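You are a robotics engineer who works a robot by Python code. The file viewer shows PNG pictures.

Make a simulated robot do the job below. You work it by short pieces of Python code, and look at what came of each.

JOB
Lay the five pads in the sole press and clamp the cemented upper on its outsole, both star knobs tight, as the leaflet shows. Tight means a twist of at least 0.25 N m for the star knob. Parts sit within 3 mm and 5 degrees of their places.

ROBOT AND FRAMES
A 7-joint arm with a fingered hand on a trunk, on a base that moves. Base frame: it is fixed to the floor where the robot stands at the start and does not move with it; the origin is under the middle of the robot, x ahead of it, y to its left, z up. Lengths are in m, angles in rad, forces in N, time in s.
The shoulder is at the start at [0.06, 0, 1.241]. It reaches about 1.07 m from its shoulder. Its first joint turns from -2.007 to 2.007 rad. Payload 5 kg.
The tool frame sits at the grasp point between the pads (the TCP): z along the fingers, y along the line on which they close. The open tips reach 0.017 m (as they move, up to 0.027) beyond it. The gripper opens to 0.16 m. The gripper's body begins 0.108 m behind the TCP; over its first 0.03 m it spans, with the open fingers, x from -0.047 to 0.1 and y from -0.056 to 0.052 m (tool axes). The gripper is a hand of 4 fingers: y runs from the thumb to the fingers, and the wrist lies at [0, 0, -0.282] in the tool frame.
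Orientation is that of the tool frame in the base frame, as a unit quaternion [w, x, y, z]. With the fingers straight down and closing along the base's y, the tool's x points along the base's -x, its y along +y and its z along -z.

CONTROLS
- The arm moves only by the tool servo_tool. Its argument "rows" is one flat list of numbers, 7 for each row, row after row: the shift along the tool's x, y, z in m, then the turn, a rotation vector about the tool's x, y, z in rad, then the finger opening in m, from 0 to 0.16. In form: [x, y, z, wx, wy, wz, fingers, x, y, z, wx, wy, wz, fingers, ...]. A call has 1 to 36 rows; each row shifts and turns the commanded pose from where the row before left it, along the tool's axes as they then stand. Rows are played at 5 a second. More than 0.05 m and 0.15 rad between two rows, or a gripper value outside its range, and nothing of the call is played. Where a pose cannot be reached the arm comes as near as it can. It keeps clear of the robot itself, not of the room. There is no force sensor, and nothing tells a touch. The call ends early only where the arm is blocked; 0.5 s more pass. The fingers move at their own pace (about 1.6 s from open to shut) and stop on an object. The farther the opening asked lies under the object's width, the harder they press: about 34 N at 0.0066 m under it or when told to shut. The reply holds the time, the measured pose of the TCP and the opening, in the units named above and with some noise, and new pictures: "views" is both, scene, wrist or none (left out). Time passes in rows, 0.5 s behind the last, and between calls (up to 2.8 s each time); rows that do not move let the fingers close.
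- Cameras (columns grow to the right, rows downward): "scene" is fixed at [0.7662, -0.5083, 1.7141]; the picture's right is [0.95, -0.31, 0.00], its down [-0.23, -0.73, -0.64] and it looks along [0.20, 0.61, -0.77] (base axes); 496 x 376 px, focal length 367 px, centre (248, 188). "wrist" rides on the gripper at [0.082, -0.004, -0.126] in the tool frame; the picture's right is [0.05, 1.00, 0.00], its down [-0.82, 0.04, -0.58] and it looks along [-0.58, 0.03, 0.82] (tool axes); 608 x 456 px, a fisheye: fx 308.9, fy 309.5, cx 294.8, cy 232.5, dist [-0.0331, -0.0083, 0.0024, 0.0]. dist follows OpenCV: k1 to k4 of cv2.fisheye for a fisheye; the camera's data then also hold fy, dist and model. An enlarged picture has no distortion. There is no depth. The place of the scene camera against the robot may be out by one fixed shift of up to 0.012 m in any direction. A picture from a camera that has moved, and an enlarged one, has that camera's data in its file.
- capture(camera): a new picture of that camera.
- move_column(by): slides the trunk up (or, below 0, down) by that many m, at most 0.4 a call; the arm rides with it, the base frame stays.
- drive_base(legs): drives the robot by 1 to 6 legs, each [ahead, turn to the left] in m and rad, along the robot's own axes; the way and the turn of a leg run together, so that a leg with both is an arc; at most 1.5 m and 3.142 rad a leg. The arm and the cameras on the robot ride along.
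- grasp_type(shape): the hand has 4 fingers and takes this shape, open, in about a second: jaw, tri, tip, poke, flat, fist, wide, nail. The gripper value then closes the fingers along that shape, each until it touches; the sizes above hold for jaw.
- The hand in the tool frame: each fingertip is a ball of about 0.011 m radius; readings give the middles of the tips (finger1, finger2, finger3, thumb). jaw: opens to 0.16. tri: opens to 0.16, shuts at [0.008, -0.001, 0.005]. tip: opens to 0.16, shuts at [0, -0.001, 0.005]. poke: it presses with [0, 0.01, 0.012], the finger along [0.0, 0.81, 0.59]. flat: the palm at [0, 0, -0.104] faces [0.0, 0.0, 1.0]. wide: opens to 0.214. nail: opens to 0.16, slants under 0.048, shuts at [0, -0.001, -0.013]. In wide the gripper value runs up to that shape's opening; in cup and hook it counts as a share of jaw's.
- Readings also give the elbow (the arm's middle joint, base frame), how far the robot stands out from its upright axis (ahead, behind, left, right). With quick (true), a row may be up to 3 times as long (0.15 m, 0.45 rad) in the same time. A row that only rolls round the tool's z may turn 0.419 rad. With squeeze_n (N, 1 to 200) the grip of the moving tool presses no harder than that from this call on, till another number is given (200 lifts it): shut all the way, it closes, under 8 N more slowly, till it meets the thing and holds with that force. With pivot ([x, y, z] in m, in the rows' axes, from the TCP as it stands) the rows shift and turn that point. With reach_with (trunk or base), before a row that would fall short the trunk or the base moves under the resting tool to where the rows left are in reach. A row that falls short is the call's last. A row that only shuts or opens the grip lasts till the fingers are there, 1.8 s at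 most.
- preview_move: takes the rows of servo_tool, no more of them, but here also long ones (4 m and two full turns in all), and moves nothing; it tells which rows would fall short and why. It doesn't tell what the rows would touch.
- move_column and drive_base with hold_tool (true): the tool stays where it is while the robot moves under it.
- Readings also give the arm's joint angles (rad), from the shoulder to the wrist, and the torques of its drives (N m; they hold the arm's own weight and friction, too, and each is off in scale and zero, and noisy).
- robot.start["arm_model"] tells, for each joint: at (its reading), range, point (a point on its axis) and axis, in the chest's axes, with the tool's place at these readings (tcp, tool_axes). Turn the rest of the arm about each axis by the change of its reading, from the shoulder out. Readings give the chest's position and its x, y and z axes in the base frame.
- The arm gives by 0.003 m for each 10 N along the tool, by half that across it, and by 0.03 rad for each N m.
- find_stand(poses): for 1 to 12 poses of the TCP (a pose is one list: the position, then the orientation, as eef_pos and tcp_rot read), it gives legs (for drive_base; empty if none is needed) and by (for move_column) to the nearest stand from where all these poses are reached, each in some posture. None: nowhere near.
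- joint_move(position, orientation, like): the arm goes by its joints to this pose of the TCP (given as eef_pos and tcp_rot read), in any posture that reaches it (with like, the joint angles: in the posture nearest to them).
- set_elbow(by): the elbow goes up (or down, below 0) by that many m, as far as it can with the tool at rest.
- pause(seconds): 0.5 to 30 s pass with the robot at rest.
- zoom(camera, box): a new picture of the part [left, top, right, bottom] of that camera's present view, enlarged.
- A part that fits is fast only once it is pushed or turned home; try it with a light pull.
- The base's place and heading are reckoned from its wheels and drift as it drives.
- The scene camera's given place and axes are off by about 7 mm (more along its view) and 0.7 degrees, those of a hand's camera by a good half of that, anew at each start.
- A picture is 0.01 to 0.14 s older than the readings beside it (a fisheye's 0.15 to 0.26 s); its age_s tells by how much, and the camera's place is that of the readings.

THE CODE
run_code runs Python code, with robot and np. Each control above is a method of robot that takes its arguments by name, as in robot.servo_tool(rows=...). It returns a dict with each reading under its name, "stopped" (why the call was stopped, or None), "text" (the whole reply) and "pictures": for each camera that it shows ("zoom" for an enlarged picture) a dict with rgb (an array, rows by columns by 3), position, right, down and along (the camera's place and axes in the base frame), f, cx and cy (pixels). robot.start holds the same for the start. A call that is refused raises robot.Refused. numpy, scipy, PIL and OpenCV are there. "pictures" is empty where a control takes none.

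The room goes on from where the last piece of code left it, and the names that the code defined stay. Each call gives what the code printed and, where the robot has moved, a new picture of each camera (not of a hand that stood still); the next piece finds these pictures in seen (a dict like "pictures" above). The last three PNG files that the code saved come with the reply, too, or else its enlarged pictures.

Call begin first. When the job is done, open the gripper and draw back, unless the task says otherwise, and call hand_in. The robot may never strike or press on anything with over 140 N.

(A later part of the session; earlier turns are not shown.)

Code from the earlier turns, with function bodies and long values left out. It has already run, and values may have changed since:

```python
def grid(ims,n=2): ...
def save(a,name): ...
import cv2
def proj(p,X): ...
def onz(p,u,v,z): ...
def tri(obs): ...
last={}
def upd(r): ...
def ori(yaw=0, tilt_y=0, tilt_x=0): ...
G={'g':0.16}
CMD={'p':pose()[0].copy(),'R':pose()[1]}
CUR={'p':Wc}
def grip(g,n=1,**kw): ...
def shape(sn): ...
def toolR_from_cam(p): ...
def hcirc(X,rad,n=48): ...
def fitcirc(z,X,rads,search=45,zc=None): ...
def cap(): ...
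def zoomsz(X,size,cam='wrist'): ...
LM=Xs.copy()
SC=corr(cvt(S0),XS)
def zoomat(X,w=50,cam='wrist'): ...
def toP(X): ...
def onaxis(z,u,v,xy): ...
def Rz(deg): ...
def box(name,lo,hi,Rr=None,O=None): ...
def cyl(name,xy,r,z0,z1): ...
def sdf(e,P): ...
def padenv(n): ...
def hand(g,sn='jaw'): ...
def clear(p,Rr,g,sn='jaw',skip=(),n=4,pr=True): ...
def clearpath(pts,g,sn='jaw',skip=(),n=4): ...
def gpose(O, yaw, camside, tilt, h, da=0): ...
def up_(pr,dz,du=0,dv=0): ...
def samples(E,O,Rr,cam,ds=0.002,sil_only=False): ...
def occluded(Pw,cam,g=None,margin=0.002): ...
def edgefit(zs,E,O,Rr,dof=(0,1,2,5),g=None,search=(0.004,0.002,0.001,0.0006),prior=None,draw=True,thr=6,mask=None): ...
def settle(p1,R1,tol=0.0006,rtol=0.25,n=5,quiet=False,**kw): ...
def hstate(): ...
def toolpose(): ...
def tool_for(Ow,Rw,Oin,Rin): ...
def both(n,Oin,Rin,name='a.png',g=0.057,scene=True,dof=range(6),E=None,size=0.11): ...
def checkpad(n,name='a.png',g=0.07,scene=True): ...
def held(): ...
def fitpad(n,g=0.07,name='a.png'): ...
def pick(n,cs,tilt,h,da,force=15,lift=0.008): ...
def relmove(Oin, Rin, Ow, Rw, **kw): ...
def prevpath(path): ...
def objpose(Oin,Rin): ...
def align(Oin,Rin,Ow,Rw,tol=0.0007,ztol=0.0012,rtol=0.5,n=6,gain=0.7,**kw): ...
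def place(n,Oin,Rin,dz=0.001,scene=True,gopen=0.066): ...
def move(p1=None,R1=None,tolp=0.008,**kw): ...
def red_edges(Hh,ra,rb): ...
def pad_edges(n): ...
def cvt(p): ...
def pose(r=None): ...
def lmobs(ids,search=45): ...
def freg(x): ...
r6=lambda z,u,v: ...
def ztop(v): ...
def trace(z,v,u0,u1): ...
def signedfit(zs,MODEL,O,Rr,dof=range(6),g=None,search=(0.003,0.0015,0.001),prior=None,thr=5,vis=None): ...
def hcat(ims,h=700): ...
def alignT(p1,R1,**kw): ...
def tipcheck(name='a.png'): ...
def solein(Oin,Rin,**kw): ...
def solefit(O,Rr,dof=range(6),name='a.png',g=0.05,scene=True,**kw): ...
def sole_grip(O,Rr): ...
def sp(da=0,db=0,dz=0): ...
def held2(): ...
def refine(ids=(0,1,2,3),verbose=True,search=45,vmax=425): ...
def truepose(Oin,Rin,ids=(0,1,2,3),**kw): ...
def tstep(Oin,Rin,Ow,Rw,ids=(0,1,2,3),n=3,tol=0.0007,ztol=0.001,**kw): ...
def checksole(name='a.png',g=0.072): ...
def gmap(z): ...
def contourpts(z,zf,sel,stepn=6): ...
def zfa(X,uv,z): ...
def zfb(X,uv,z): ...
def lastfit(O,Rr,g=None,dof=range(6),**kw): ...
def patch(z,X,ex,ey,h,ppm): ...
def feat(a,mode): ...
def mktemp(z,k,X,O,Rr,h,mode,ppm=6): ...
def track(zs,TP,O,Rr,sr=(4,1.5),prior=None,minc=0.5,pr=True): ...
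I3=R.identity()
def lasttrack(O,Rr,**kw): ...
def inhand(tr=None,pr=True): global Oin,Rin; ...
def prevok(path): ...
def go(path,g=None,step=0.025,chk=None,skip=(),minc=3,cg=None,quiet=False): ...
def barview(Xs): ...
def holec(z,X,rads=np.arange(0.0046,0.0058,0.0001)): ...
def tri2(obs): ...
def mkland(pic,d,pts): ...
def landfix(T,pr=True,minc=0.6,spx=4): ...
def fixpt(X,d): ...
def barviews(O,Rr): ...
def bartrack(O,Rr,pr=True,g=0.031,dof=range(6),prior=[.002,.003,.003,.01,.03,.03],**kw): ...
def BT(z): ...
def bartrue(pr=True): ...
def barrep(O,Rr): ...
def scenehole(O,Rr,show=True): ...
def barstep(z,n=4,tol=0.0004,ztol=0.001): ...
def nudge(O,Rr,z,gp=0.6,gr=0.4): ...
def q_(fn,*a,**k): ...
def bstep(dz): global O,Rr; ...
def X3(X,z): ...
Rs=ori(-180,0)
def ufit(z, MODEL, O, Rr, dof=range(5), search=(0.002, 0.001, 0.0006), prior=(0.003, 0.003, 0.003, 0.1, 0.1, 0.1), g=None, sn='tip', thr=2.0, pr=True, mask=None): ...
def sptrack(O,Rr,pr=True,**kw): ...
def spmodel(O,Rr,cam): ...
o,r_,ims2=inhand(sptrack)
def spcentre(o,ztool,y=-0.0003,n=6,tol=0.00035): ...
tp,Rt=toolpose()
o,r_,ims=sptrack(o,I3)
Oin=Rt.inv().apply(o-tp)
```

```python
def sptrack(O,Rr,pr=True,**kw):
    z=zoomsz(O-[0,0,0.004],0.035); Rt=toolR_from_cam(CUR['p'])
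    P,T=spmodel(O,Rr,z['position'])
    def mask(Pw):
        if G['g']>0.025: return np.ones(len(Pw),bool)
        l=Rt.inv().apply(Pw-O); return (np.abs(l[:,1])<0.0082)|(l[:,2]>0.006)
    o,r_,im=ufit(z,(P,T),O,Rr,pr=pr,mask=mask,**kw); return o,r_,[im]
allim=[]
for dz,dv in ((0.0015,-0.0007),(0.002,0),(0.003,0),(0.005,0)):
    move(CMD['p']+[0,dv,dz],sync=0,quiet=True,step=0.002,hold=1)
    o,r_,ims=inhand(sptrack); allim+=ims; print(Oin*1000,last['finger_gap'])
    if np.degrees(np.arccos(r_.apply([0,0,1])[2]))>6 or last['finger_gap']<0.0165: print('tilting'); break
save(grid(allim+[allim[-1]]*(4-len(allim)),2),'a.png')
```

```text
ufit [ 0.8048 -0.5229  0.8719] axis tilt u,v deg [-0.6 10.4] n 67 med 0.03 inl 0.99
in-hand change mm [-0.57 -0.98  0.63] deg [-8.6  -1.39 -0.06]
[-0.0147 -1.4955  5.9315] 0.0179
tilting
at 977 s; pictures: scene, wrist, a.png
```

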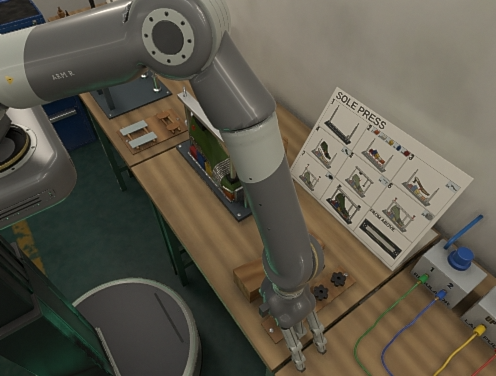

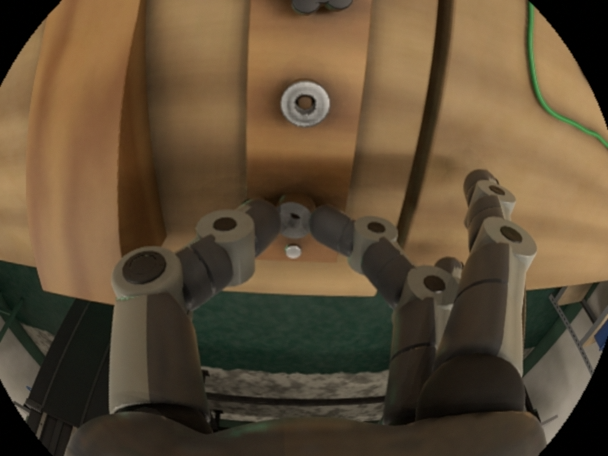

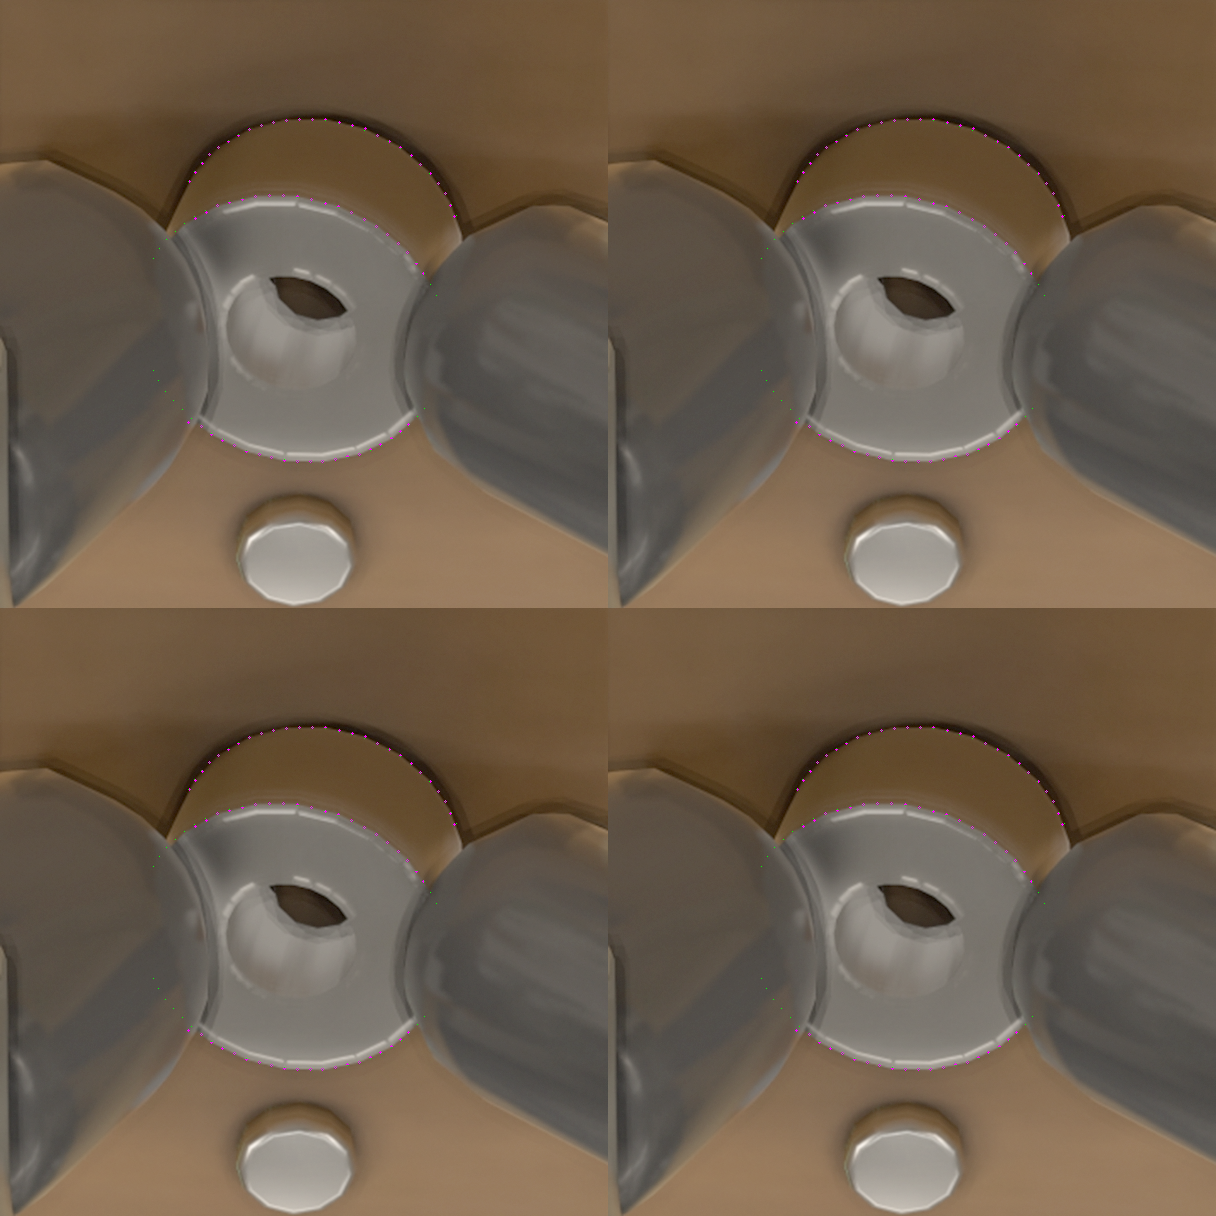

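```python
move(CMD['p']+[0,0,-0.001],sync=0,quiet=True,hold=1)
grip(0.0,squeeze_n=2); grip(0.022,n=2); grip(0.03,n=2); upd(robot.pause(seconds=0.5))
tp,Rt=toolpose(); o,r_,ims=sptrack(np.array([0.8054,-0.525,0.8709]),I3)
move(CMD['p']+[0,0,0.03],sync=0,step=0.01,quiet=True)
go([((0.82,-0.53,1.02),Rs)],quiet=True)
shape('nail'); grip(0.032,squeeze_n=200); upd(robot.pause(seconds=0.5)); hstate()
grip(0.0,squeeze_n=5); upd(robot.pause(seconds=2)); hstate(); tp,Rt=toolpose(); i1=zoomsz(tp+[0,0,0.008],0.06)['rgb']
grip(0.022,squeeze_n=200); upd(robot.pause(seconds=1)); hstate(); tp,Rt=toolpose(); i2=zoomsz(tp+[0,0,0.008],0.06)['rgb']
save(hcat([np.clip(255*(i/255.)**0.55,0,255).astype(np.uint8) for i in (i1,i2)]),'a.png')
# a pose that shows the tips from the side to the scene camera
v=SC['position']-np.array([0.90,-0.50,1.10]); print(SC['position'],v/np.linalg.norm(v))
```

```text
ufit [ 0.8034 -0.524   0.8703] axis tilt u,v deg [-1.1 -0. ] n 99 med 0.03 inl 1.0
[(25.3, 'cradle', 'th'), (34.3, 'tray', 'f2tip'), (40.3, 'table', 'f2tip'), (52.6, 's2', 'f2tip')]
gap 0.0318 tips [[0.0296, 0.122, -0.0119], [0.0001, 0.026, -0.0112], [-0.0304, 0.1253, -0.0142], [0.0, -0.0283, -0.0139]] tq [0.16, -32.72, -6.52, -8.52, -0.11, -0.29, -0.16]
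gap 0.0001 tips [[0.03, 0.1003, 0.0017], [0.0003, 0.0074, -0.0125], [-0.0299, 0.0997, 0.0014], [0.0005, -0.012, -0.0141]] tq [-0.34, -32.3, -6.32, -8.41, -0.11, -0.34, -0.14]
gap 0.0212 tips [[0.0303, 0.1237, -0.0152], [0.0005, 0.0214, -0.0122], [-0.0298, 0.1243, -0.0141], [-0.0002, -0.0235, -0.0138]] tq [0.15, -32.44, -6.5, -8.5, -0.16, -0.27, -0.15]
[ 0.5637 -0.7272  1.7204] [-0.4536 -0.3064  0.8369]
at 994 s; pictures: scene, wrist, a.png
```

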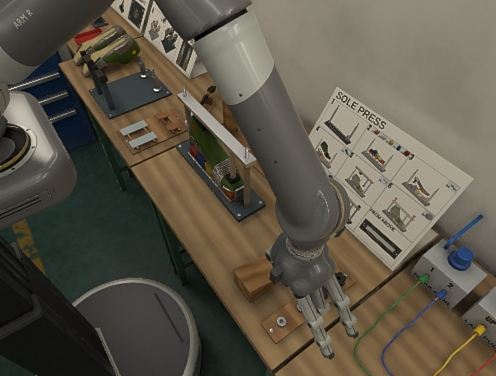

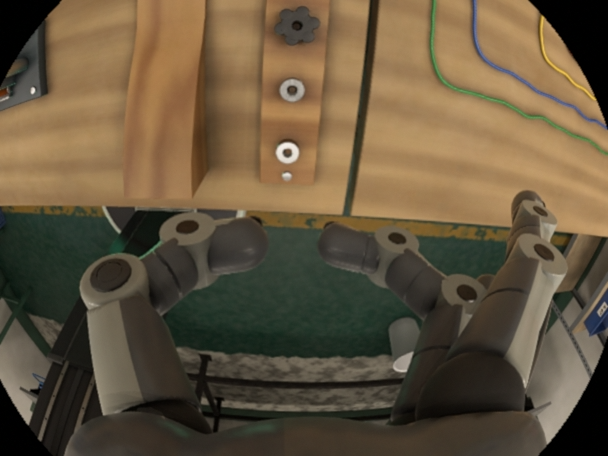

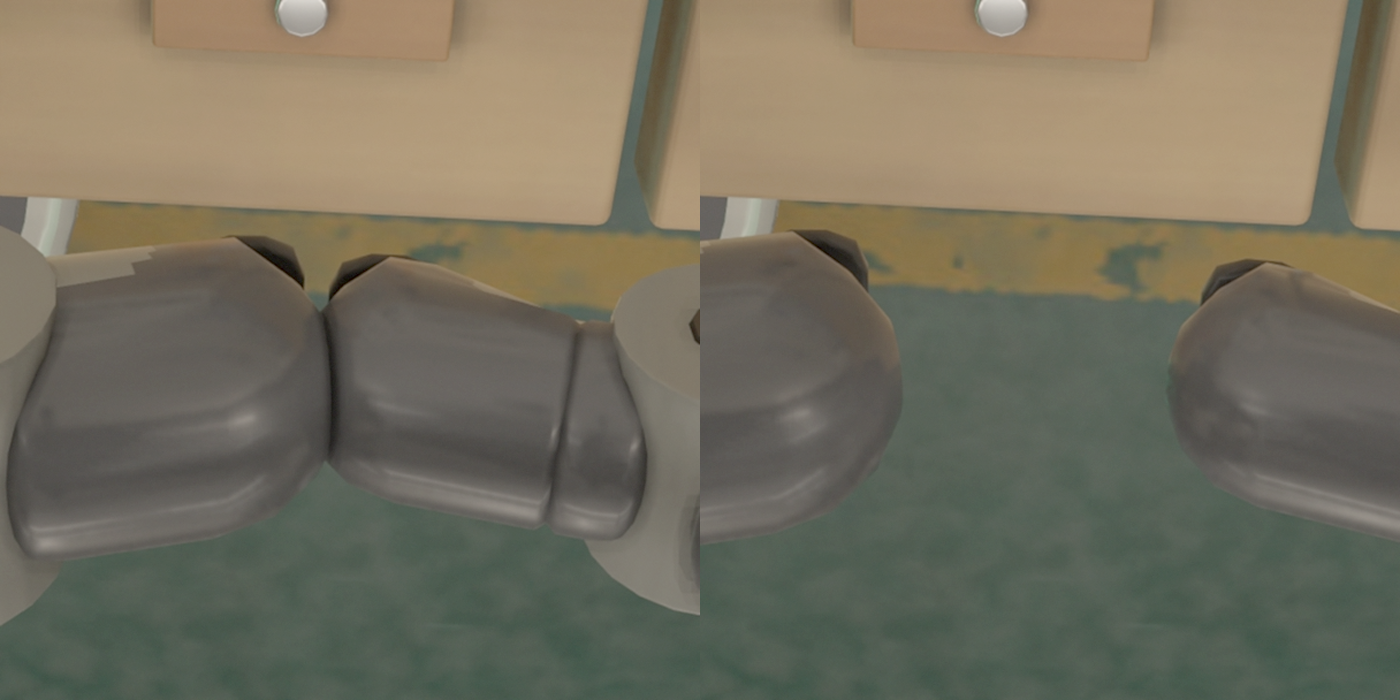

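```python
grip(0.032,squeeze_n=200)
move((0.8045,-0.5245,0.885),Rs,step=0.015,quiet=True)
o=spcentre(np.array([0.8040,-0.5245,0.8705]),0.002,y=-0.001,n=3,tol=0.0006)
for zt in (-0.003,-0.006,-0.008,-0.0095,-0.011,-0.0125):
    tp,Rt=toolpose(); it=Rt.inv().apply(o-tp); move(CMD['p']+[0,0,zt-it[2]],sync=0,quiet=True,step=0.002,hold=1)
    upd(robot.pause(seconds=0.5)); tp,Rt=toolpose(); o,r_,ims=sptrack(o,I3,dof=range(3),pr=False); it=Rt.inv().apply(o-tp)
    print(zt,'in tool',(it*1000).round(1),'cmd-meas',((CMD['p']-pose()[0])*1000).round(1),'J2',last['joint torques'][1],last['joint torques'][3])
    if last['joint torques'][1]>-33.3: print('touch'); break
save(np.clip(255*(zoomsz(tp,0.07)['rgb']/255.)**0.6,0,255).astype(np.uint8),'a.png')
```

```text
in tool [ 1.3 -0.6 13.2] cmd-meas [ 1.7 -0.3  0.8] J2 -34.86
in tool [-0.7 -0.2  2.1] cmd-meas [-0.4 -0.3  0.2] J2 -35.05
in tool [-0.2 -1.2  2.1] cmd-meas [ 0.1 -0.3  0.3] J2 -34.29
-0.003 in tool [ 0.  -1.2 -3.5] cmd-meas [ 0.4 -0.1  1.3] J2 -35.42 -6.51
-0.006 in tool [ 0.7 -0.9 -5.8] cmd-meas [-0.4 -0.8  0.4] J2 -34.41 -6.8
-0.008 in tool [ 0.3 -1.3 -7.8] cmd-meas [0.9 0.4 0.3] J2 -35.0 -6.09
-0.0095 in tool [ 0.3 -1.5 -9.7] cmd-meas [-0.7 -1.   1.2] J2 -34.72 -6.63
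-0.011 in tool [  0.3  -1.6 -10.8] cmd-meas [0.2 0.1 0.4] J2 -34.99 -6.42
-0.0125 in tool [  0.1  -1.7 -12.9] cmd-meas [0.7 0.  0.2] J2 -35.1 -6.58
at 1008 s; pictures: scene, wrist, a.png
```

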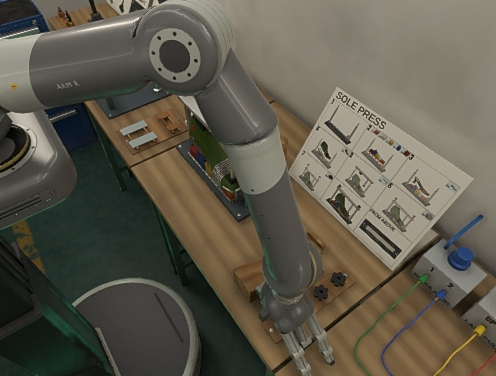

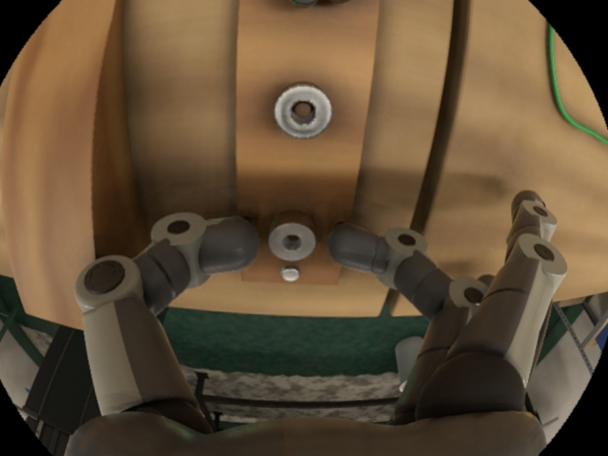

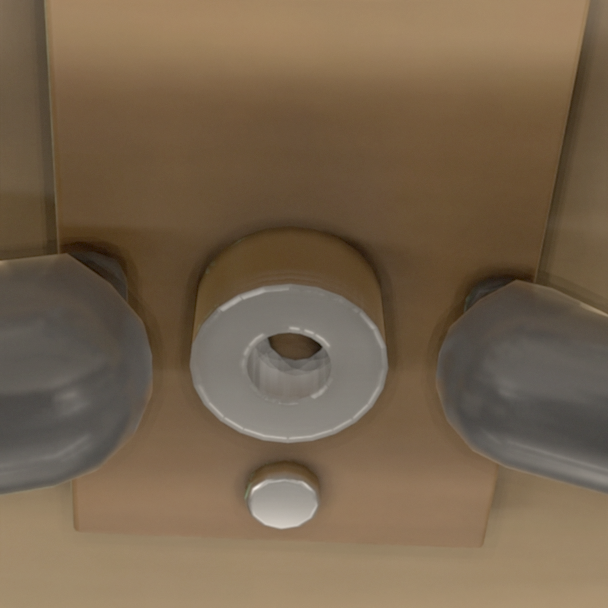

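```python
for i in range(5):
    move(CMD['p']+[0,0,-0.0008],sync=0,quiet=True,step=0.002,hold=1)
    upd(robot.pause(seconds=0.5)); tp,Rt=toolpose(); o,r_,ims=sptrack(o,I3,dof=range(3),pr=False); it=Rt.inv().apply(o-tp)
    print('in tool',(it*1000).round(1),'cmd-meas',((CMD['p']-pose()[0])*1000).round(1)); hstate()
    if last['joint torques'][1]>-32.8: print('touch'); break
save(np.clip(255*(zoomsz(tp,0.07)['rgb']/255.)**0.6,0,255).astype(np.uint8),'a.png')
```

```text
in tool [  0.3  -1.9 -14. ] cmd-meas [1.1 0.7 1.5]
gap 0.0291 tips [[0.0303, 0.1237, -0.0152], [-0.0001, 0.0259, -0.0122], [-0.0298, 0.1243, -0.0141], [0.0002, -0.028, -0.0141]] tq [0.15, -34.31, -4.72, -6.3, -0.13, -0.27, -0.19]
in tool [  0.2  -1.8 -14. ] cmd-meas [1.1 0.6 0.7]
gap 0.0321 tips [[0.0303, 0.1237, -0.0152], [-0.0002, 0.027, -0.0123], [-0.0298, 0.1243, -0.0141], [0.0008, -0.0289, -0.0138]] tq [-0.06, -34.64, -5.32, -6.6, -0.11, -0.4, -0.11]
in tool [  0.2  -2.1 -14.4] cmd-meas [1.1 0.9 0.3]
gap 0.0319 tips [[0.0303, 0.1237, -0.0152], [-0.0004, 0.0254, -0.0119], [-0.0298, 0.1243, -0.0141], [0.0008, -0.0289, -0.0138]] tq [-0.18, -33.5, -4.41, -5.91, -0.17, -0.16, -0.15]
in tool [  0.1  -1.9 -14. ] cmd-meas [ 1.1  0.7 -0.7]
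gap 0.0317 tips [[0.0303, 0.1237, -0.0152], [-0.0004, 0.0254, -0.0119], [-0.0298, 0.1243, -0.0141], [0.0002, -0.0296, -0.0143]] tq [-0.42, -33.14, -4.55, -5.93, -0.03, -0.39, -0.15]
in tool [  0.2  -1.9 -14.6] cmd-meas [-0.   0.  -2.5]
gap 0.0326 tips [[0.0303, 0.1237, -0.0152], [-0.0004, 0.0254, -0.0119], [-0.0298, 0.1243, -0.0141], [0.0002, -0.0296, -0.0143]] tq [-0.02, -31.74, -4.06, -5.81, -0.16, -0.33, -0.1]
touch
at 1013 s; pictures: scene, wrist, a.png
```

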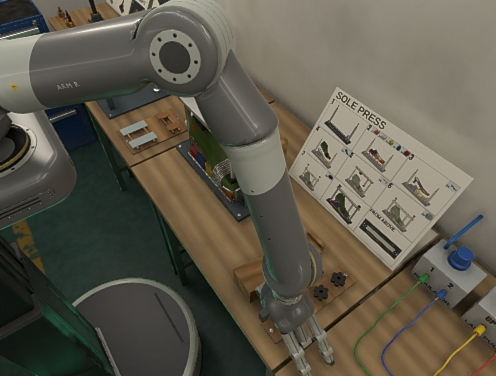

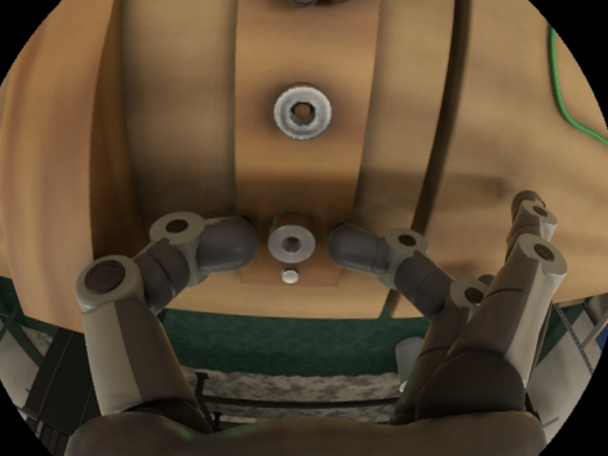

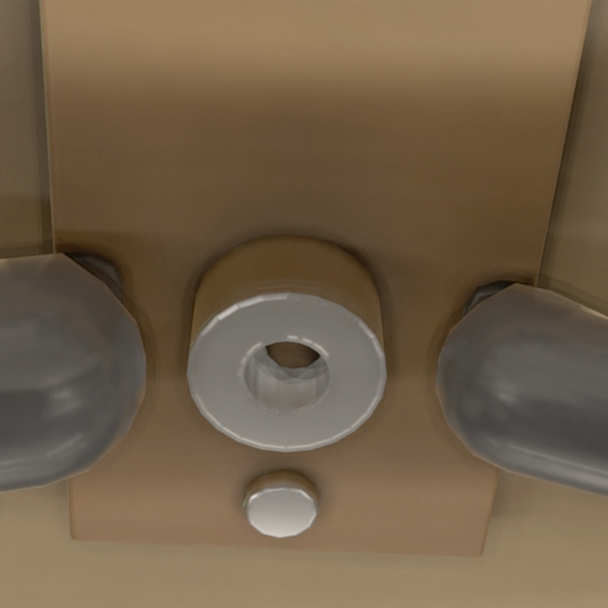

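```python
move(CMD['p']+[0,0.0005,0.0018],sync=0,quiet=True,hold=1); upd(robot.pause(seconds=0.5))
tp,Rt=toolpose(); o,r_,ims=sptrack(o,I3,dof=range(3),pr=False); print('in tool',(Rt.inv().apply(o-tp)*1000).round(1)); hstate()
grip(0.010,squeeze_n=5); upd(robot.pause(seconds=1.5)); hstate()
tp,Rt=toolpose(); o,r_,ims=sptrack(o,I3); Oin=Rt.inv().apply(o-tp); Rin=Rt.inv()*r_; print(Oin*1000)
save(hcat(ims+[np.clip(255*(zoomsz(o,0.06)['rgb']/255.)**0.6,0,255).astype(np.uint8)]),'a.png')
```

```text
in tool [  0.2  -1.5 -13.8]
gap 0.0321 tips [[0.0303, 0.1237, -0.0152], [0.0009, 0.027, -0.0114], [-0.0298, 0.1243, -0.0141], [0.0004, -0.0288, -0.0139]] tq [-0.08, -32.99, -5.01, -6.3, -0.01, -0.4, -0.2]
gap 0.0172 tips [[0.0298, 0.1029, -0.0001], [0.0, 0.0178, -0.012], [-0.03, 0.1039, 0.0004], [0.0004, -0.0214, -0.016]] tq [-0.75, -32.2, -3.64, -4.59, -0.09, 0.54, -0.1]
ufit [ 0.8049 -0.5233  0.8729] axis tilt u,v deg [-1.7  0.5] n 66 med 0.03 inl 1.0
[  1.0688  -2.2045 -15.8925]
at 1018 s; pictures: scene, wrist, a.png
```

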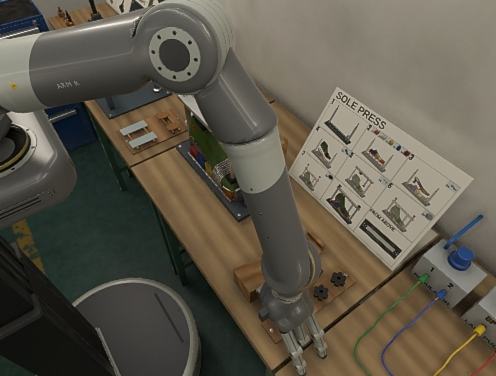

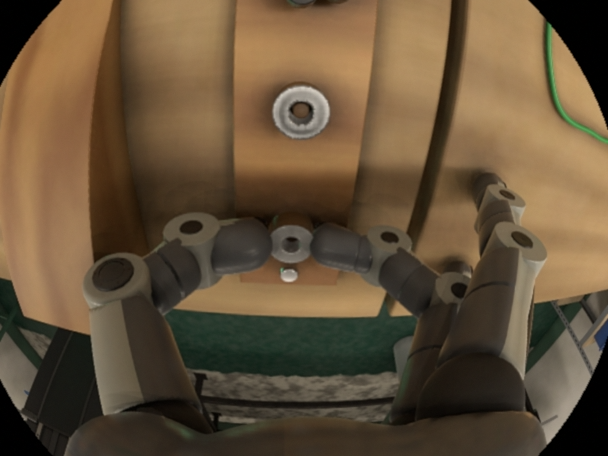

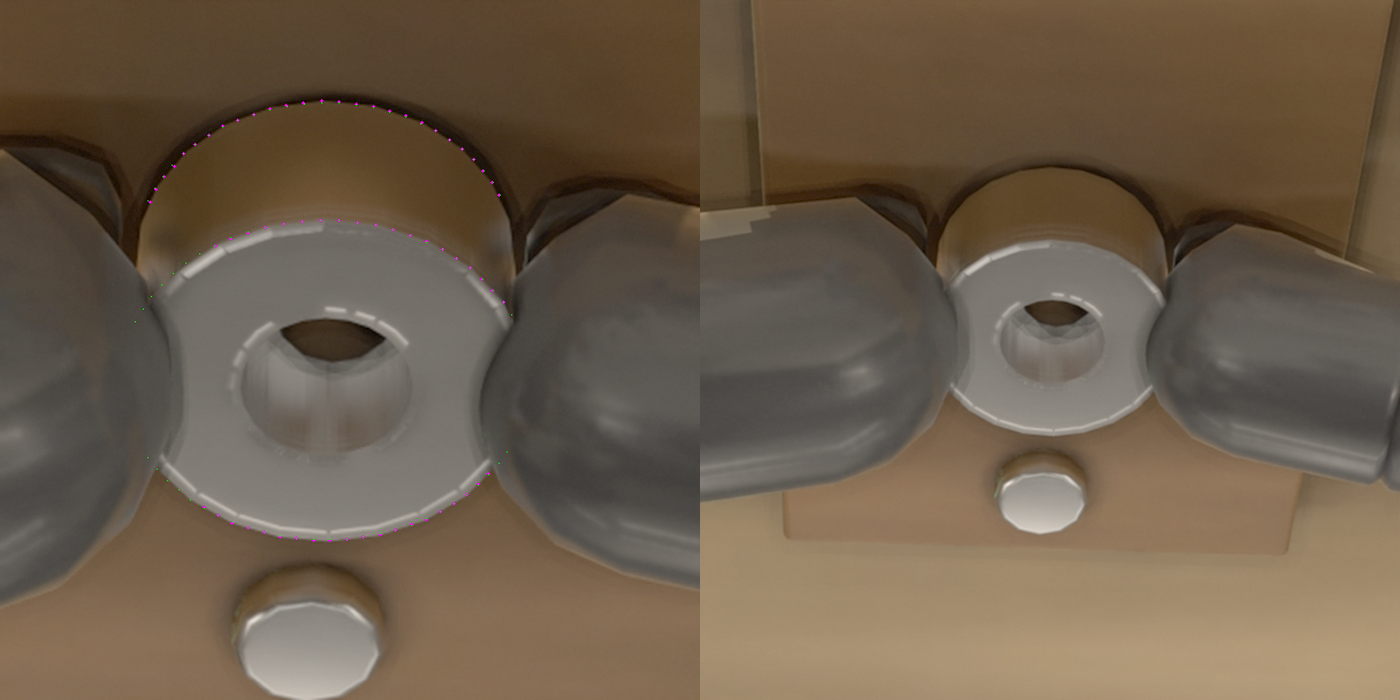

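```python
allim=[]
for dz in (0.002,0.003,0.004,0.006):
    move(CMD['p']+[0,0,dz],sync=0,quiet=True,step=0.003,hold=1)
    o,r_,ims=inhand(sptrack); allim+=ims; print(Oin*1000); hstate()
    if np.degrees(np.arccos(r_.apply([0,0,1])[2]))>8 or last['finger_gap']<0.0155: print('tilting'); break
save(grid(allim+[allim[-1]]*(4-len(allim)),2),'a.png')
```

```text
ufit [ 0.8049 -0.5242  0.8746] axis tilt u,v deg [-4.   0.2] n 66 med 0.03 inl 1.0
in-hand change mm [ 0.27  0.09 -0.23] deg [0.21 2.38 0.02]
[  1.3397  -2.1109 -16.1213]
gap 0.0171 tips [[0.0299, 0.1023, 0.0011], [0.0, 0.0178, -0.012], [-0.0302, 0.1025, 0.0006], [0.0004, -0.0214, -0.016]] tq [-0.02, -32.07, -3.96, -5.16, -0.14, 0.53, -0.14]
ufit [ 0.8068 -0.5224  0.8766] axis tilt u,v deg [-1.9 -0.1] n 66 med 0.03 inl 1.0
in-hand change mm [-0.2  -0.03  0.22] deg [-0.25 -2.05 -0.  ]
[  1.1391  -2.1448 -15.8989]
gap 0.0171 tips [[0.0308, 0.1008, 0.0014], [0.0, 0.0178, -0.012], [-0.0304, 0.1011, 0.0024], [0.0002, -0.0217, -0.0143]] tq [0.02, -34.57, -4.99, -6.3, -0.12, -0.13, -0.12]
ufit [ 0.8059 -0.5242  0.8799] axis tilt u,v deg [-2.  -0.3] n 67 med 0.03 inl 0.91
in-hand change mm [-0.23 -0.04  0.35] deg [0.17 0.06 0.  ]
[  0.9129  -2.1819 -15.5536]
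gap 0.0169 tips [[0.0295, 0.0996, 0.0025], [0.0, 0.0178, -0.012], [-0.03, 0.0998, 0.0013], [0.0002, -0.0217, -0.0143]] tq [0.53, -34.57, -5.09, -6.89, -0.13, -0.36, -0.21]
ufit [ 0.8049 -0.5235  0.8857] axis tilt u,v deg [-2.  -0.4] n 67 med 0.05 inl 0.9
in-hand change mm [-0.09  0.    0.13] deg [-0.06  0.   -0.  ]
[  0.8258  -2.1783 -15.4272]
gap 0.0169 tips [[0.0295, 0.0996, 0.0025], [0.0, 0.0178, -0.012], [-0.03, 0.0998, 0.0013], [0.0002, -0.0217, -0.0143]] tq [-0.13, -34.35, -5.39, -6.93, -0.1, -0.27, -0.12]
at 1023 s; pictures: scene, wrist, a.png
```

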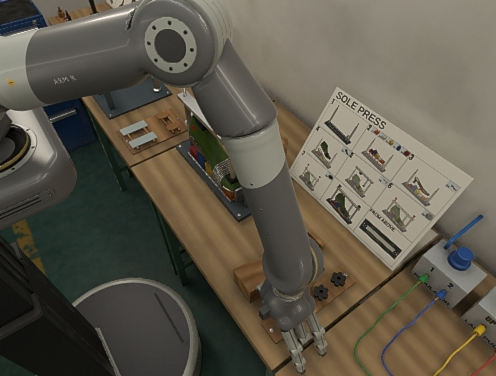

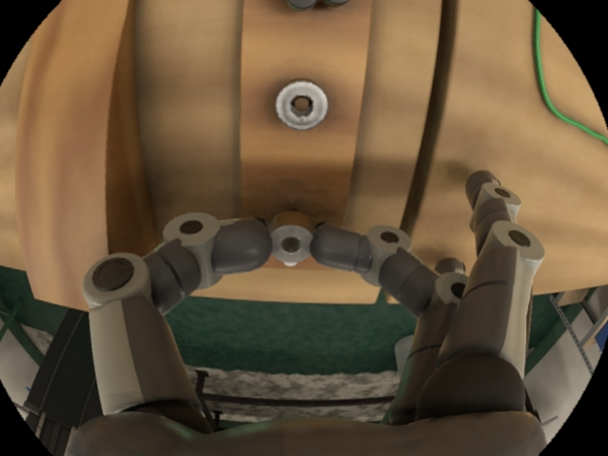

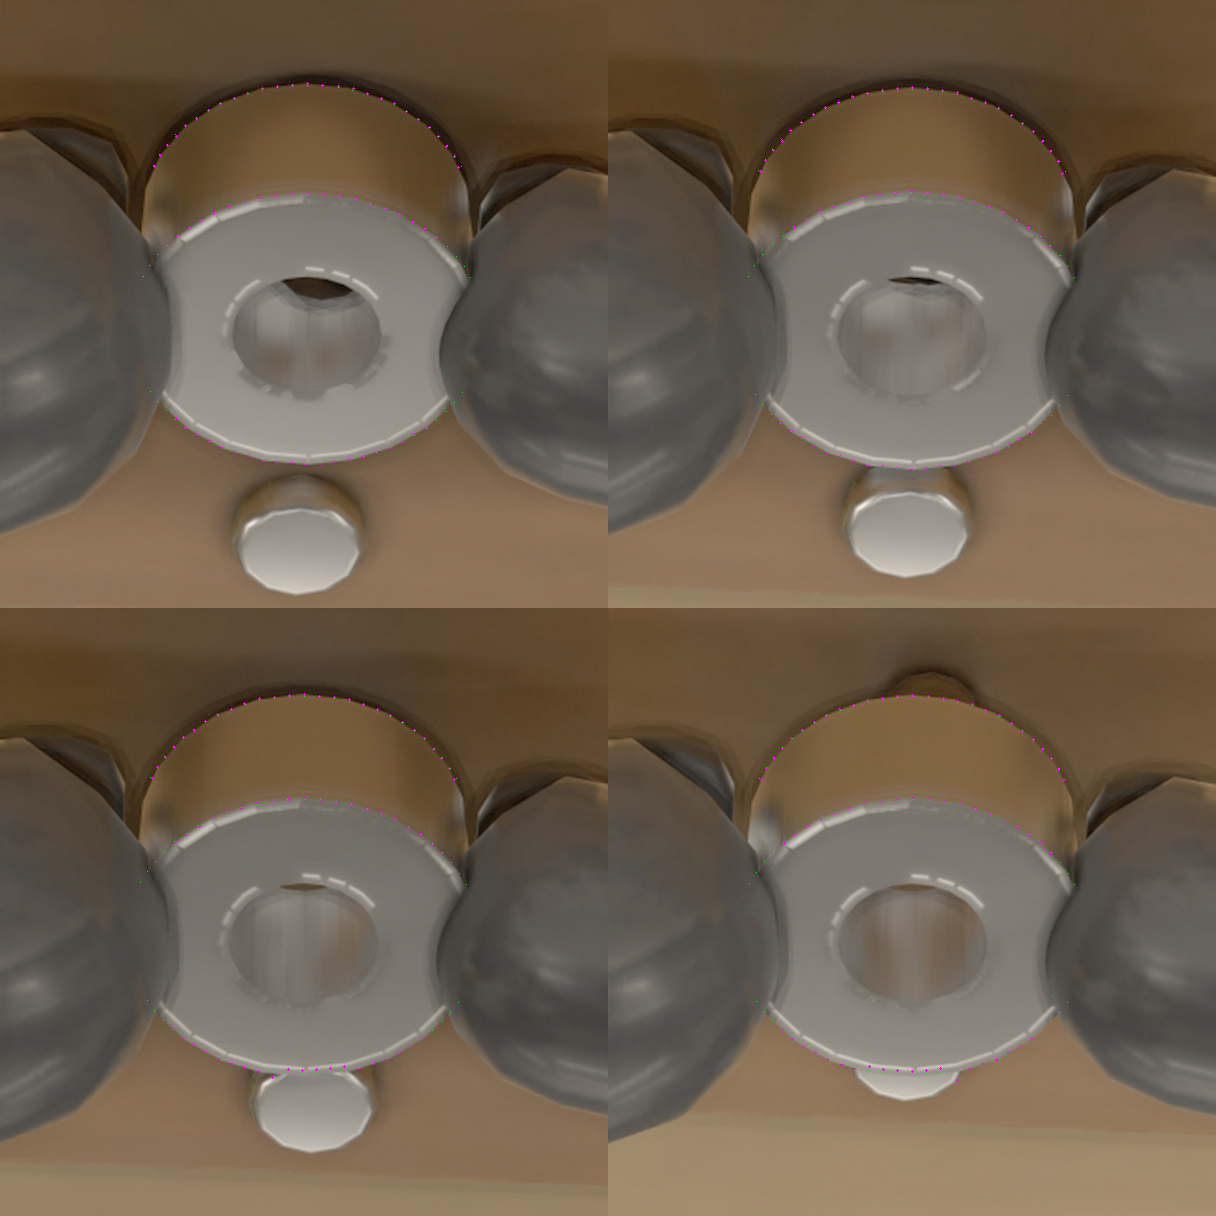

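```python
upd(robot.pause(seconds=2.5)); o,r_,ims=inhand(sptrack); print(Oin*1000)
_hand=hand
def hand(g,sn='jaw'):
    P,r_,tags=_hand(g,sn)
    if sn in('nail','tip') and G['g']<0.02:
        ex=[[x,y,z] for x in (.03,-.03) for y,z in ((.10,.002),(.09,-.02))]; P=np.vstack([P,ex]); r_=np.r_[r_,[.012]*4]; tags=tags+['idle']*4
    if sn=='nail':
        P=P.copy()
        for i,t in enumerate(tags):
            if t in('f2tip','thtip'): P[i,2]=min(P[i,2],-0.013)
    return P,r_,tags
Rp=ori(-125,0); TS=LM[4].copy(); HS=LM[5].copy()
move(CMD['p']+[0,0,0.04],sync=0,quiet=True,step=0.008)
go([((0.82,-0.50,1.02),Rs),((0.87,-0.35,1.16),ori(-150,0)),(np.r_[TS[:2],1.16],Rp),(np.r_[TS[:2],1.125],Rp)],cg=0.018,quiet=True,step=0.02)
o,r_,ims=inhand(sptrack); print(Oin*1000); hstate()
zs=zoomat(TS,40); b=fitcirc(zs,TS,[0.003,0.0032],search=40); print('stud seen at',(onz(zs,*b[1],TS[2])-TS)*1000,b[0]); d=refine((0,1,2,3,4))
zc=zoomat(TS+[0,0,0.02],40,'scene')
save(hcat(ims+[zs['rgb'],zc['rgb']]),'a.png')
```

```text
ufit [ 0.8048 -0.5234  0.8855] axis tilt u,v deg [-2.  -0.4] n 67 med 0.06 inl 0.9
in-hand change mm [-0.01 -0.    0.01] deg [-0.01  0.   -0.  ]
[  0.8186  -2.1805 -15.416 ]
[(30.7, 'thrR', 'thtip'), (30.9, 'cradle', 'th'), (46.6, 'table', 'idle'), (53.3, 'tray', 'thtip')]
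ufit [ 0.9379 -0.2027  1.1403] axis tilt u,v deg [-0.7 -1. ] n 66 med 0.03 inl 1.0
in-hand change mm [ 0.09 -0.04 -0.04] deg [-0.24 -0.4  -0.  ]
[  0.905   -2.2221 -15.4523]
gap 0.0169 tips [[0.0295, 0.0996, 0.0025], [0.0, 0.0178, -0.012], [-0.03, 0.0998, 0.0013], [0.0002, -0.0217, -0.0143]] tq [0.0, -26.85, -2.96, -9.4, -0.15, -0.27, -0.13]
stud seen at [0.4092 0.0614 0.    ] 1266.7158
ids [(0, 152), (1, 1068), (4, 896)] before [3.9 0.4 0.4] after [3.7 0.4 0.1] D [-0.94 -0.38 -0.22] [ 0.08 -0.12 -0.54]
at 1036 s; pictures: scene, wrist
```

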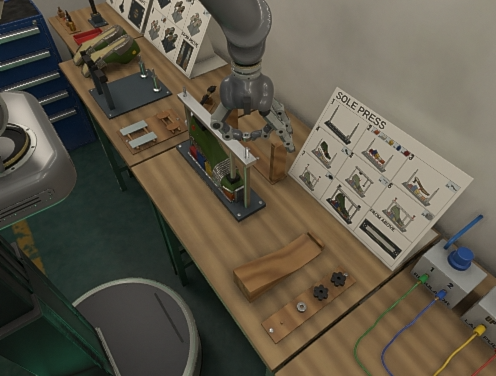

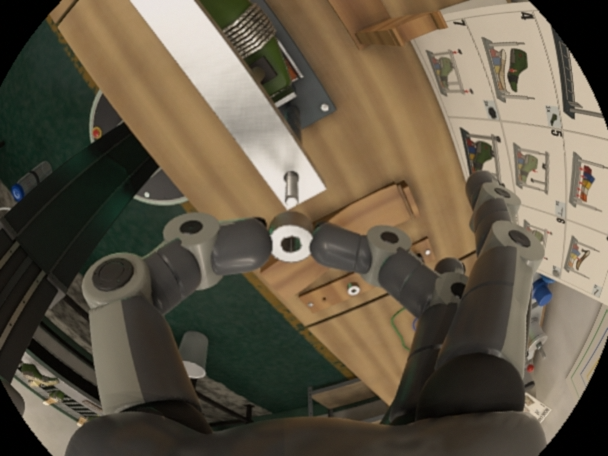

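```python
def ringc(z,X,rads,search=30):
    b=fitcirc(z,X,rads,search=search); return b[1],b[0],b[2]
def both(Xs,rads,search=25):
    zw=zoomsz(Xs,0.04); zc=zoomat(Xs,40,'scene'); cw,sw,_=ringc(zw,Xs,rads,search); cc,sc_,_=ringc(zc,Xs,rads,search)
    X,res=tri([(zw,*cw),(zc,*cc)])
    ims=[]
    for z,c in ((zw,cw),(zc,cc)):
        im=np.clip(255*(z['rgb']/255.)**0.7,0,255).astype(np.uint8); P=proj(z,hcirc(Xs,rads[0]))+(c-proj(z,Xs)[0])
        for u,v in P[::2]: cv2.circle(im,(int(u),int(v)),1,(255,0,255),-1)
        ims.append(im)
    return X,res,ims
tp,Rt=toolpose()
Xst,res,i1=both(TS,[0.0031],search=12); print('stud',(Xst-TS)*1000,res*1000)
Xsp,res,i2=both(o-[0,0,0.0004],[0.011],search=20); print('spacer',Xsp,res*1000,'in tool',Rt.inv().apply(Xsp+[0,0,0.0004]-tp)*1000)
save(np.vstack([hcat(i1),hcat(i2)]),'a.png')
```

```text
stud [ 0.2988 -0.2254 -0.3569] [0.1397 0.1397]
spacer [ 0.9377 -0.2032  1.1391] [0.0727 0.0727] in tool [  0.302   -2.0583 -14.6632]
at 1036 s; pictures: a.png
```

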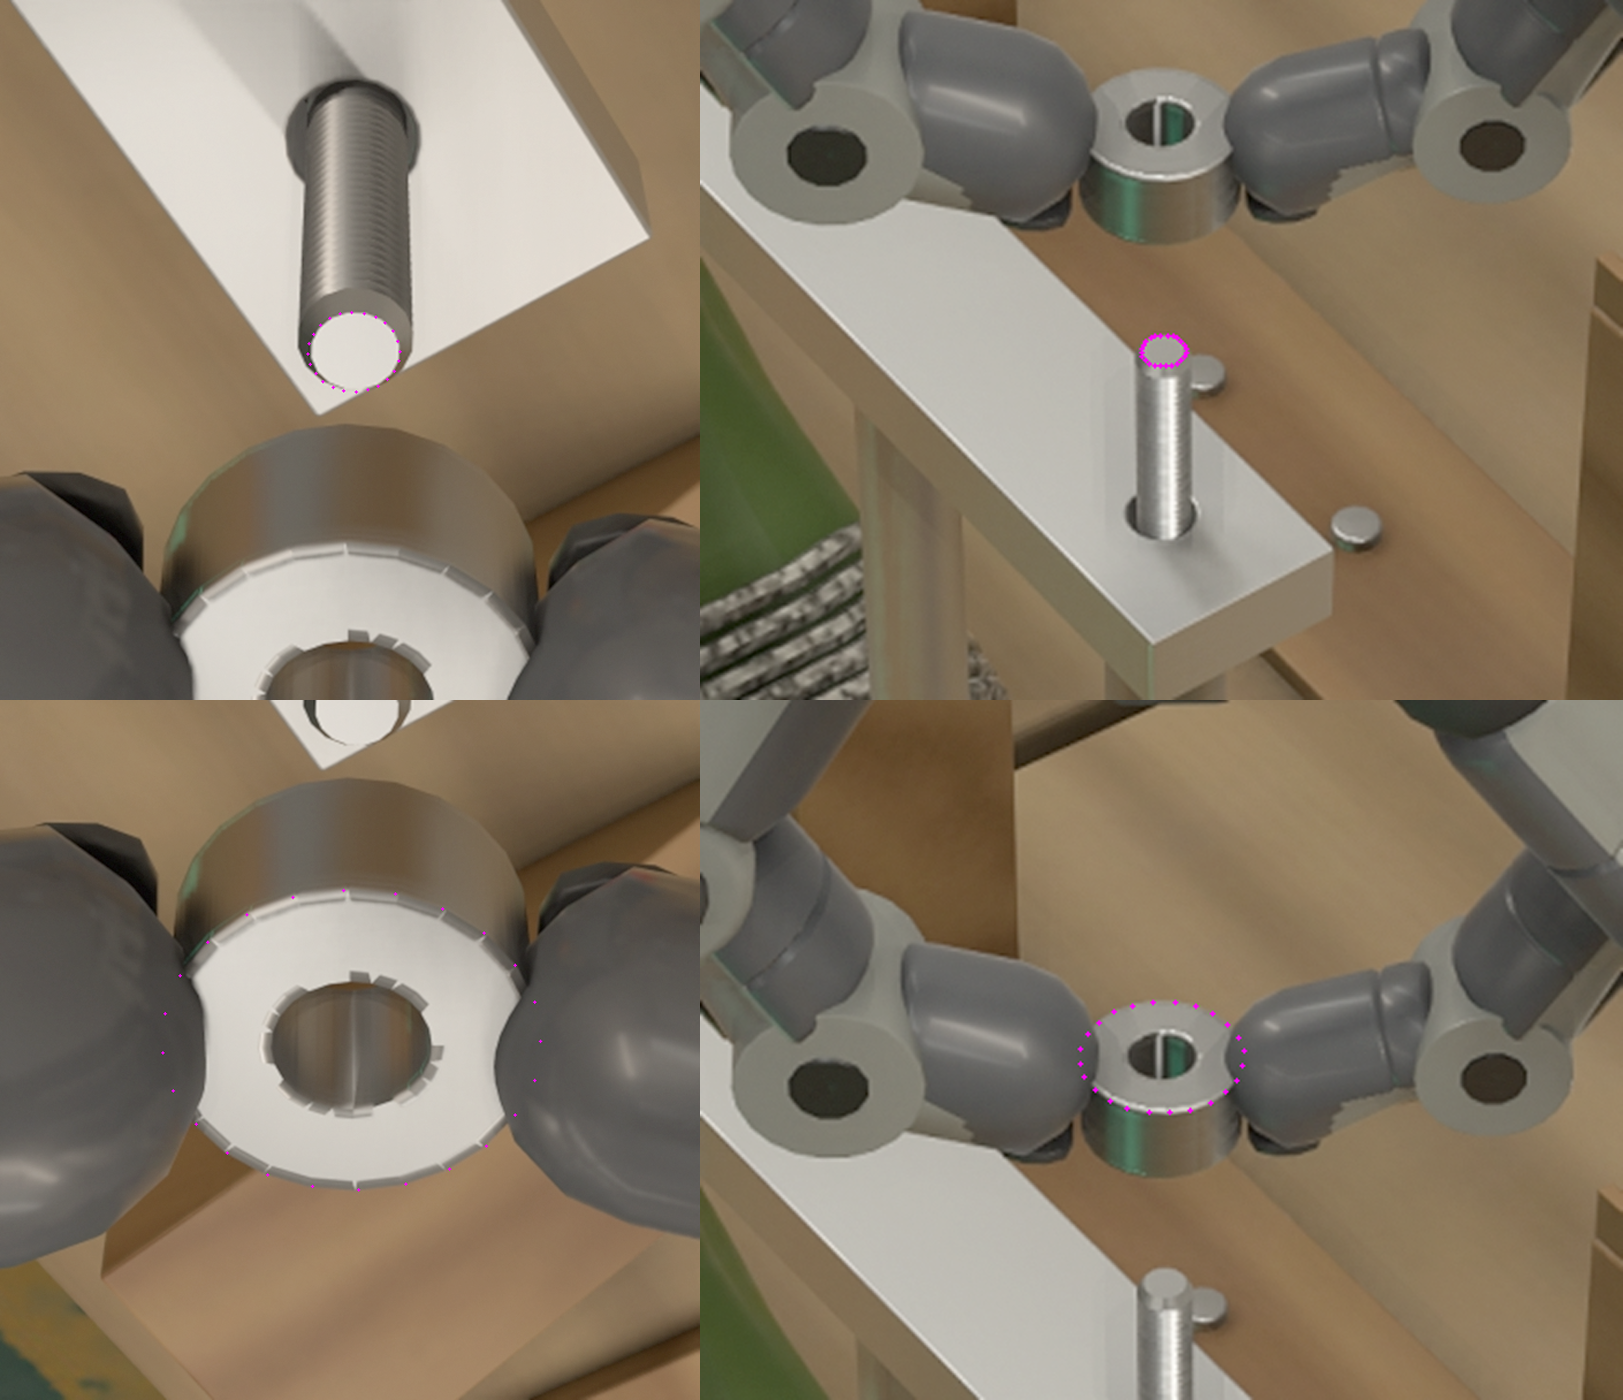

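```python
Oin=Rt.inv().apply(Xsp+[0,0,0.0004]-tp)
def spmeas():
    upd(robot.pause(seconds=0.5)); tp,Rt=toolpose(); g_=tp+Rt.apply(Oin)
    X,res,ims=both(g_-[0,0,0.0004],[0.011],search=22); X=X+[0,0,0.0004]
    o,r_,_=sptrack(X,I3,pr=False,prior=(.0007,.0007,.0007,.1,.1,.1)); tl=np.degrees(r_.apply([0,0,1])[:2]); slip=Rt.inv().apply(X-tp)-Oin
    print('off u,v',((X-Xst)[:2]*1000).round(1),'top z',X[2].round(4),'res',(res[0]*1000).round(2),'tilt',tl.round(1),'slip',(slip*1000).round(1),'J2',last['joint torques'][1],'gap',last['finger_gap'])
    return X,tl,slip,ims
def spdown(zs,X,gain=0.7):
    for z in zs:
        e=X-np.r_[Xst[:2],z]; move(CMD['p']-e*[gain,gain,1],sync=0,quiet=True,step=0.003,hold=1)
        X,tl,slip,ims=spmeas()
        if np.linalg.norm(tl)>7 or np.linalg.norm(slip)>0.0022: print('stop'); break
    return X,ims
X,ims=spdown([1.118,1.114,1.1125],Xsp+[0,0,0.0004]); save(hcat(ims),'a.png')
```

```text
off u,v [-2.5 -0.6] top z 1.1185 res 0.16 tilt [-0.8 -1.2] slip [ 0.1  0.1 -0.2] J2 -26.82 gap 0.0169
off u,v [-0.1  0.9] top z 1.114 res 0.64 tilt [-0.7 -1. ] slip [ 1.4  0.9 -1.1] J2 -27.05 gap 0.0169
off u,v [0.3 0.2] top z 1.1121 res 0.06 tilt [-0.6 -1.2] slip [ 0.2 -0.2 -0.2] J2 -27.15 gap 0.0169
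at 1040 s; pictures: scene, wrist, a.png
```

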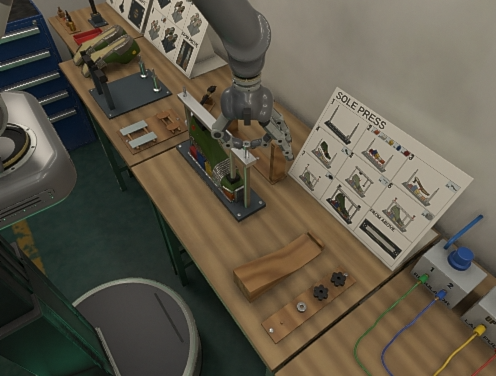

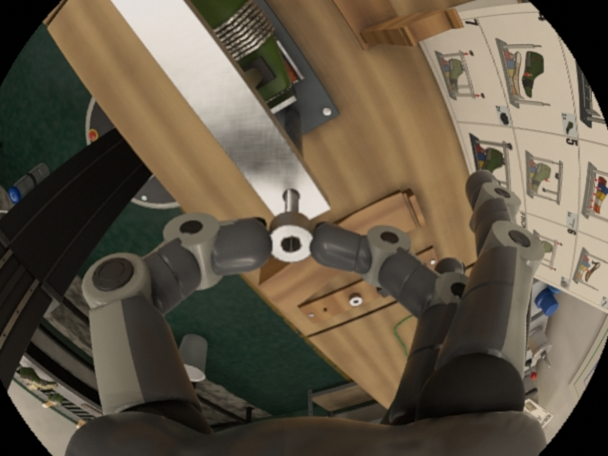

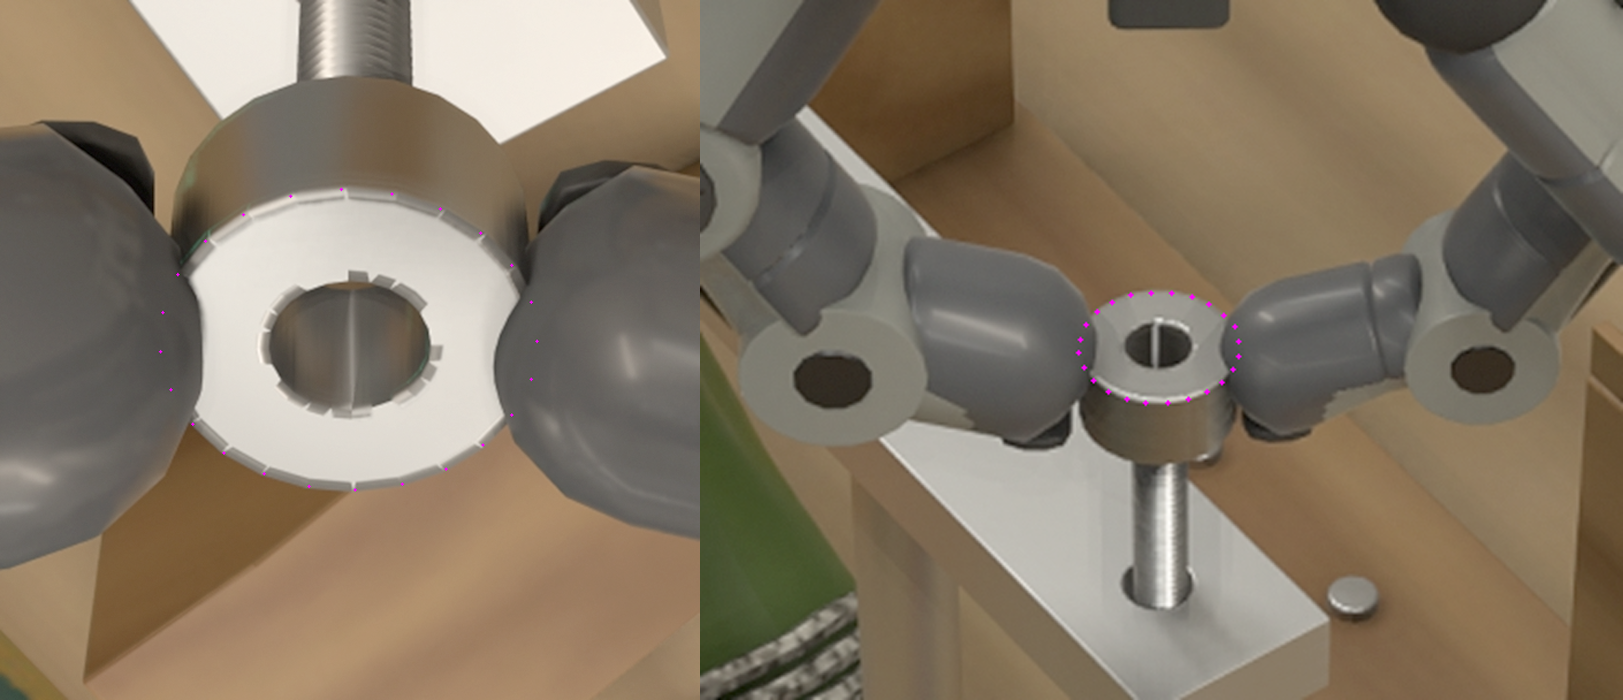

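```python
X,ims=spdown([1.110,1.108,1.106,1.103,1.099],X,gain=0.4); save(hcat(ims),'a.png')
```

```text
off u,v [-0.1  0.6] top z 1.1111 res 0.58 tilt [-0.5 -1.2] slip [-0.   0.4  0. ] J2 -27.12 gap 0.0169
off u,v [ 0.6 -0.6] top z 1.107 res 0.19 tilt [-0.7 -1.2] slip [-0.   0.1  0. ] J2 -27.1 gap 0.0169
off u,v [-0.5  0. ] top z 1.1062 res 0.46 tilt [-0.5 -1.1] slip [ 0.2  0.3 -0.4] J2 -27.04 gap 0.0169
off u,v [-0.4 -0.2] top z 1.1038 res 0.48 tilt [-0.5 -1.2] slip [ 0.8  0.3 -1. ] J2 -26.81 gap 0.0169
off u,v [0.1 0.4] top z 1.0975 res 0.31 tilt [-0.5 -1.2] slip [ 0.6  0.2 -0.8] J2 -27.6 gap 0.0169
at 1046 s; pictures: scene, wrist, a.png
```

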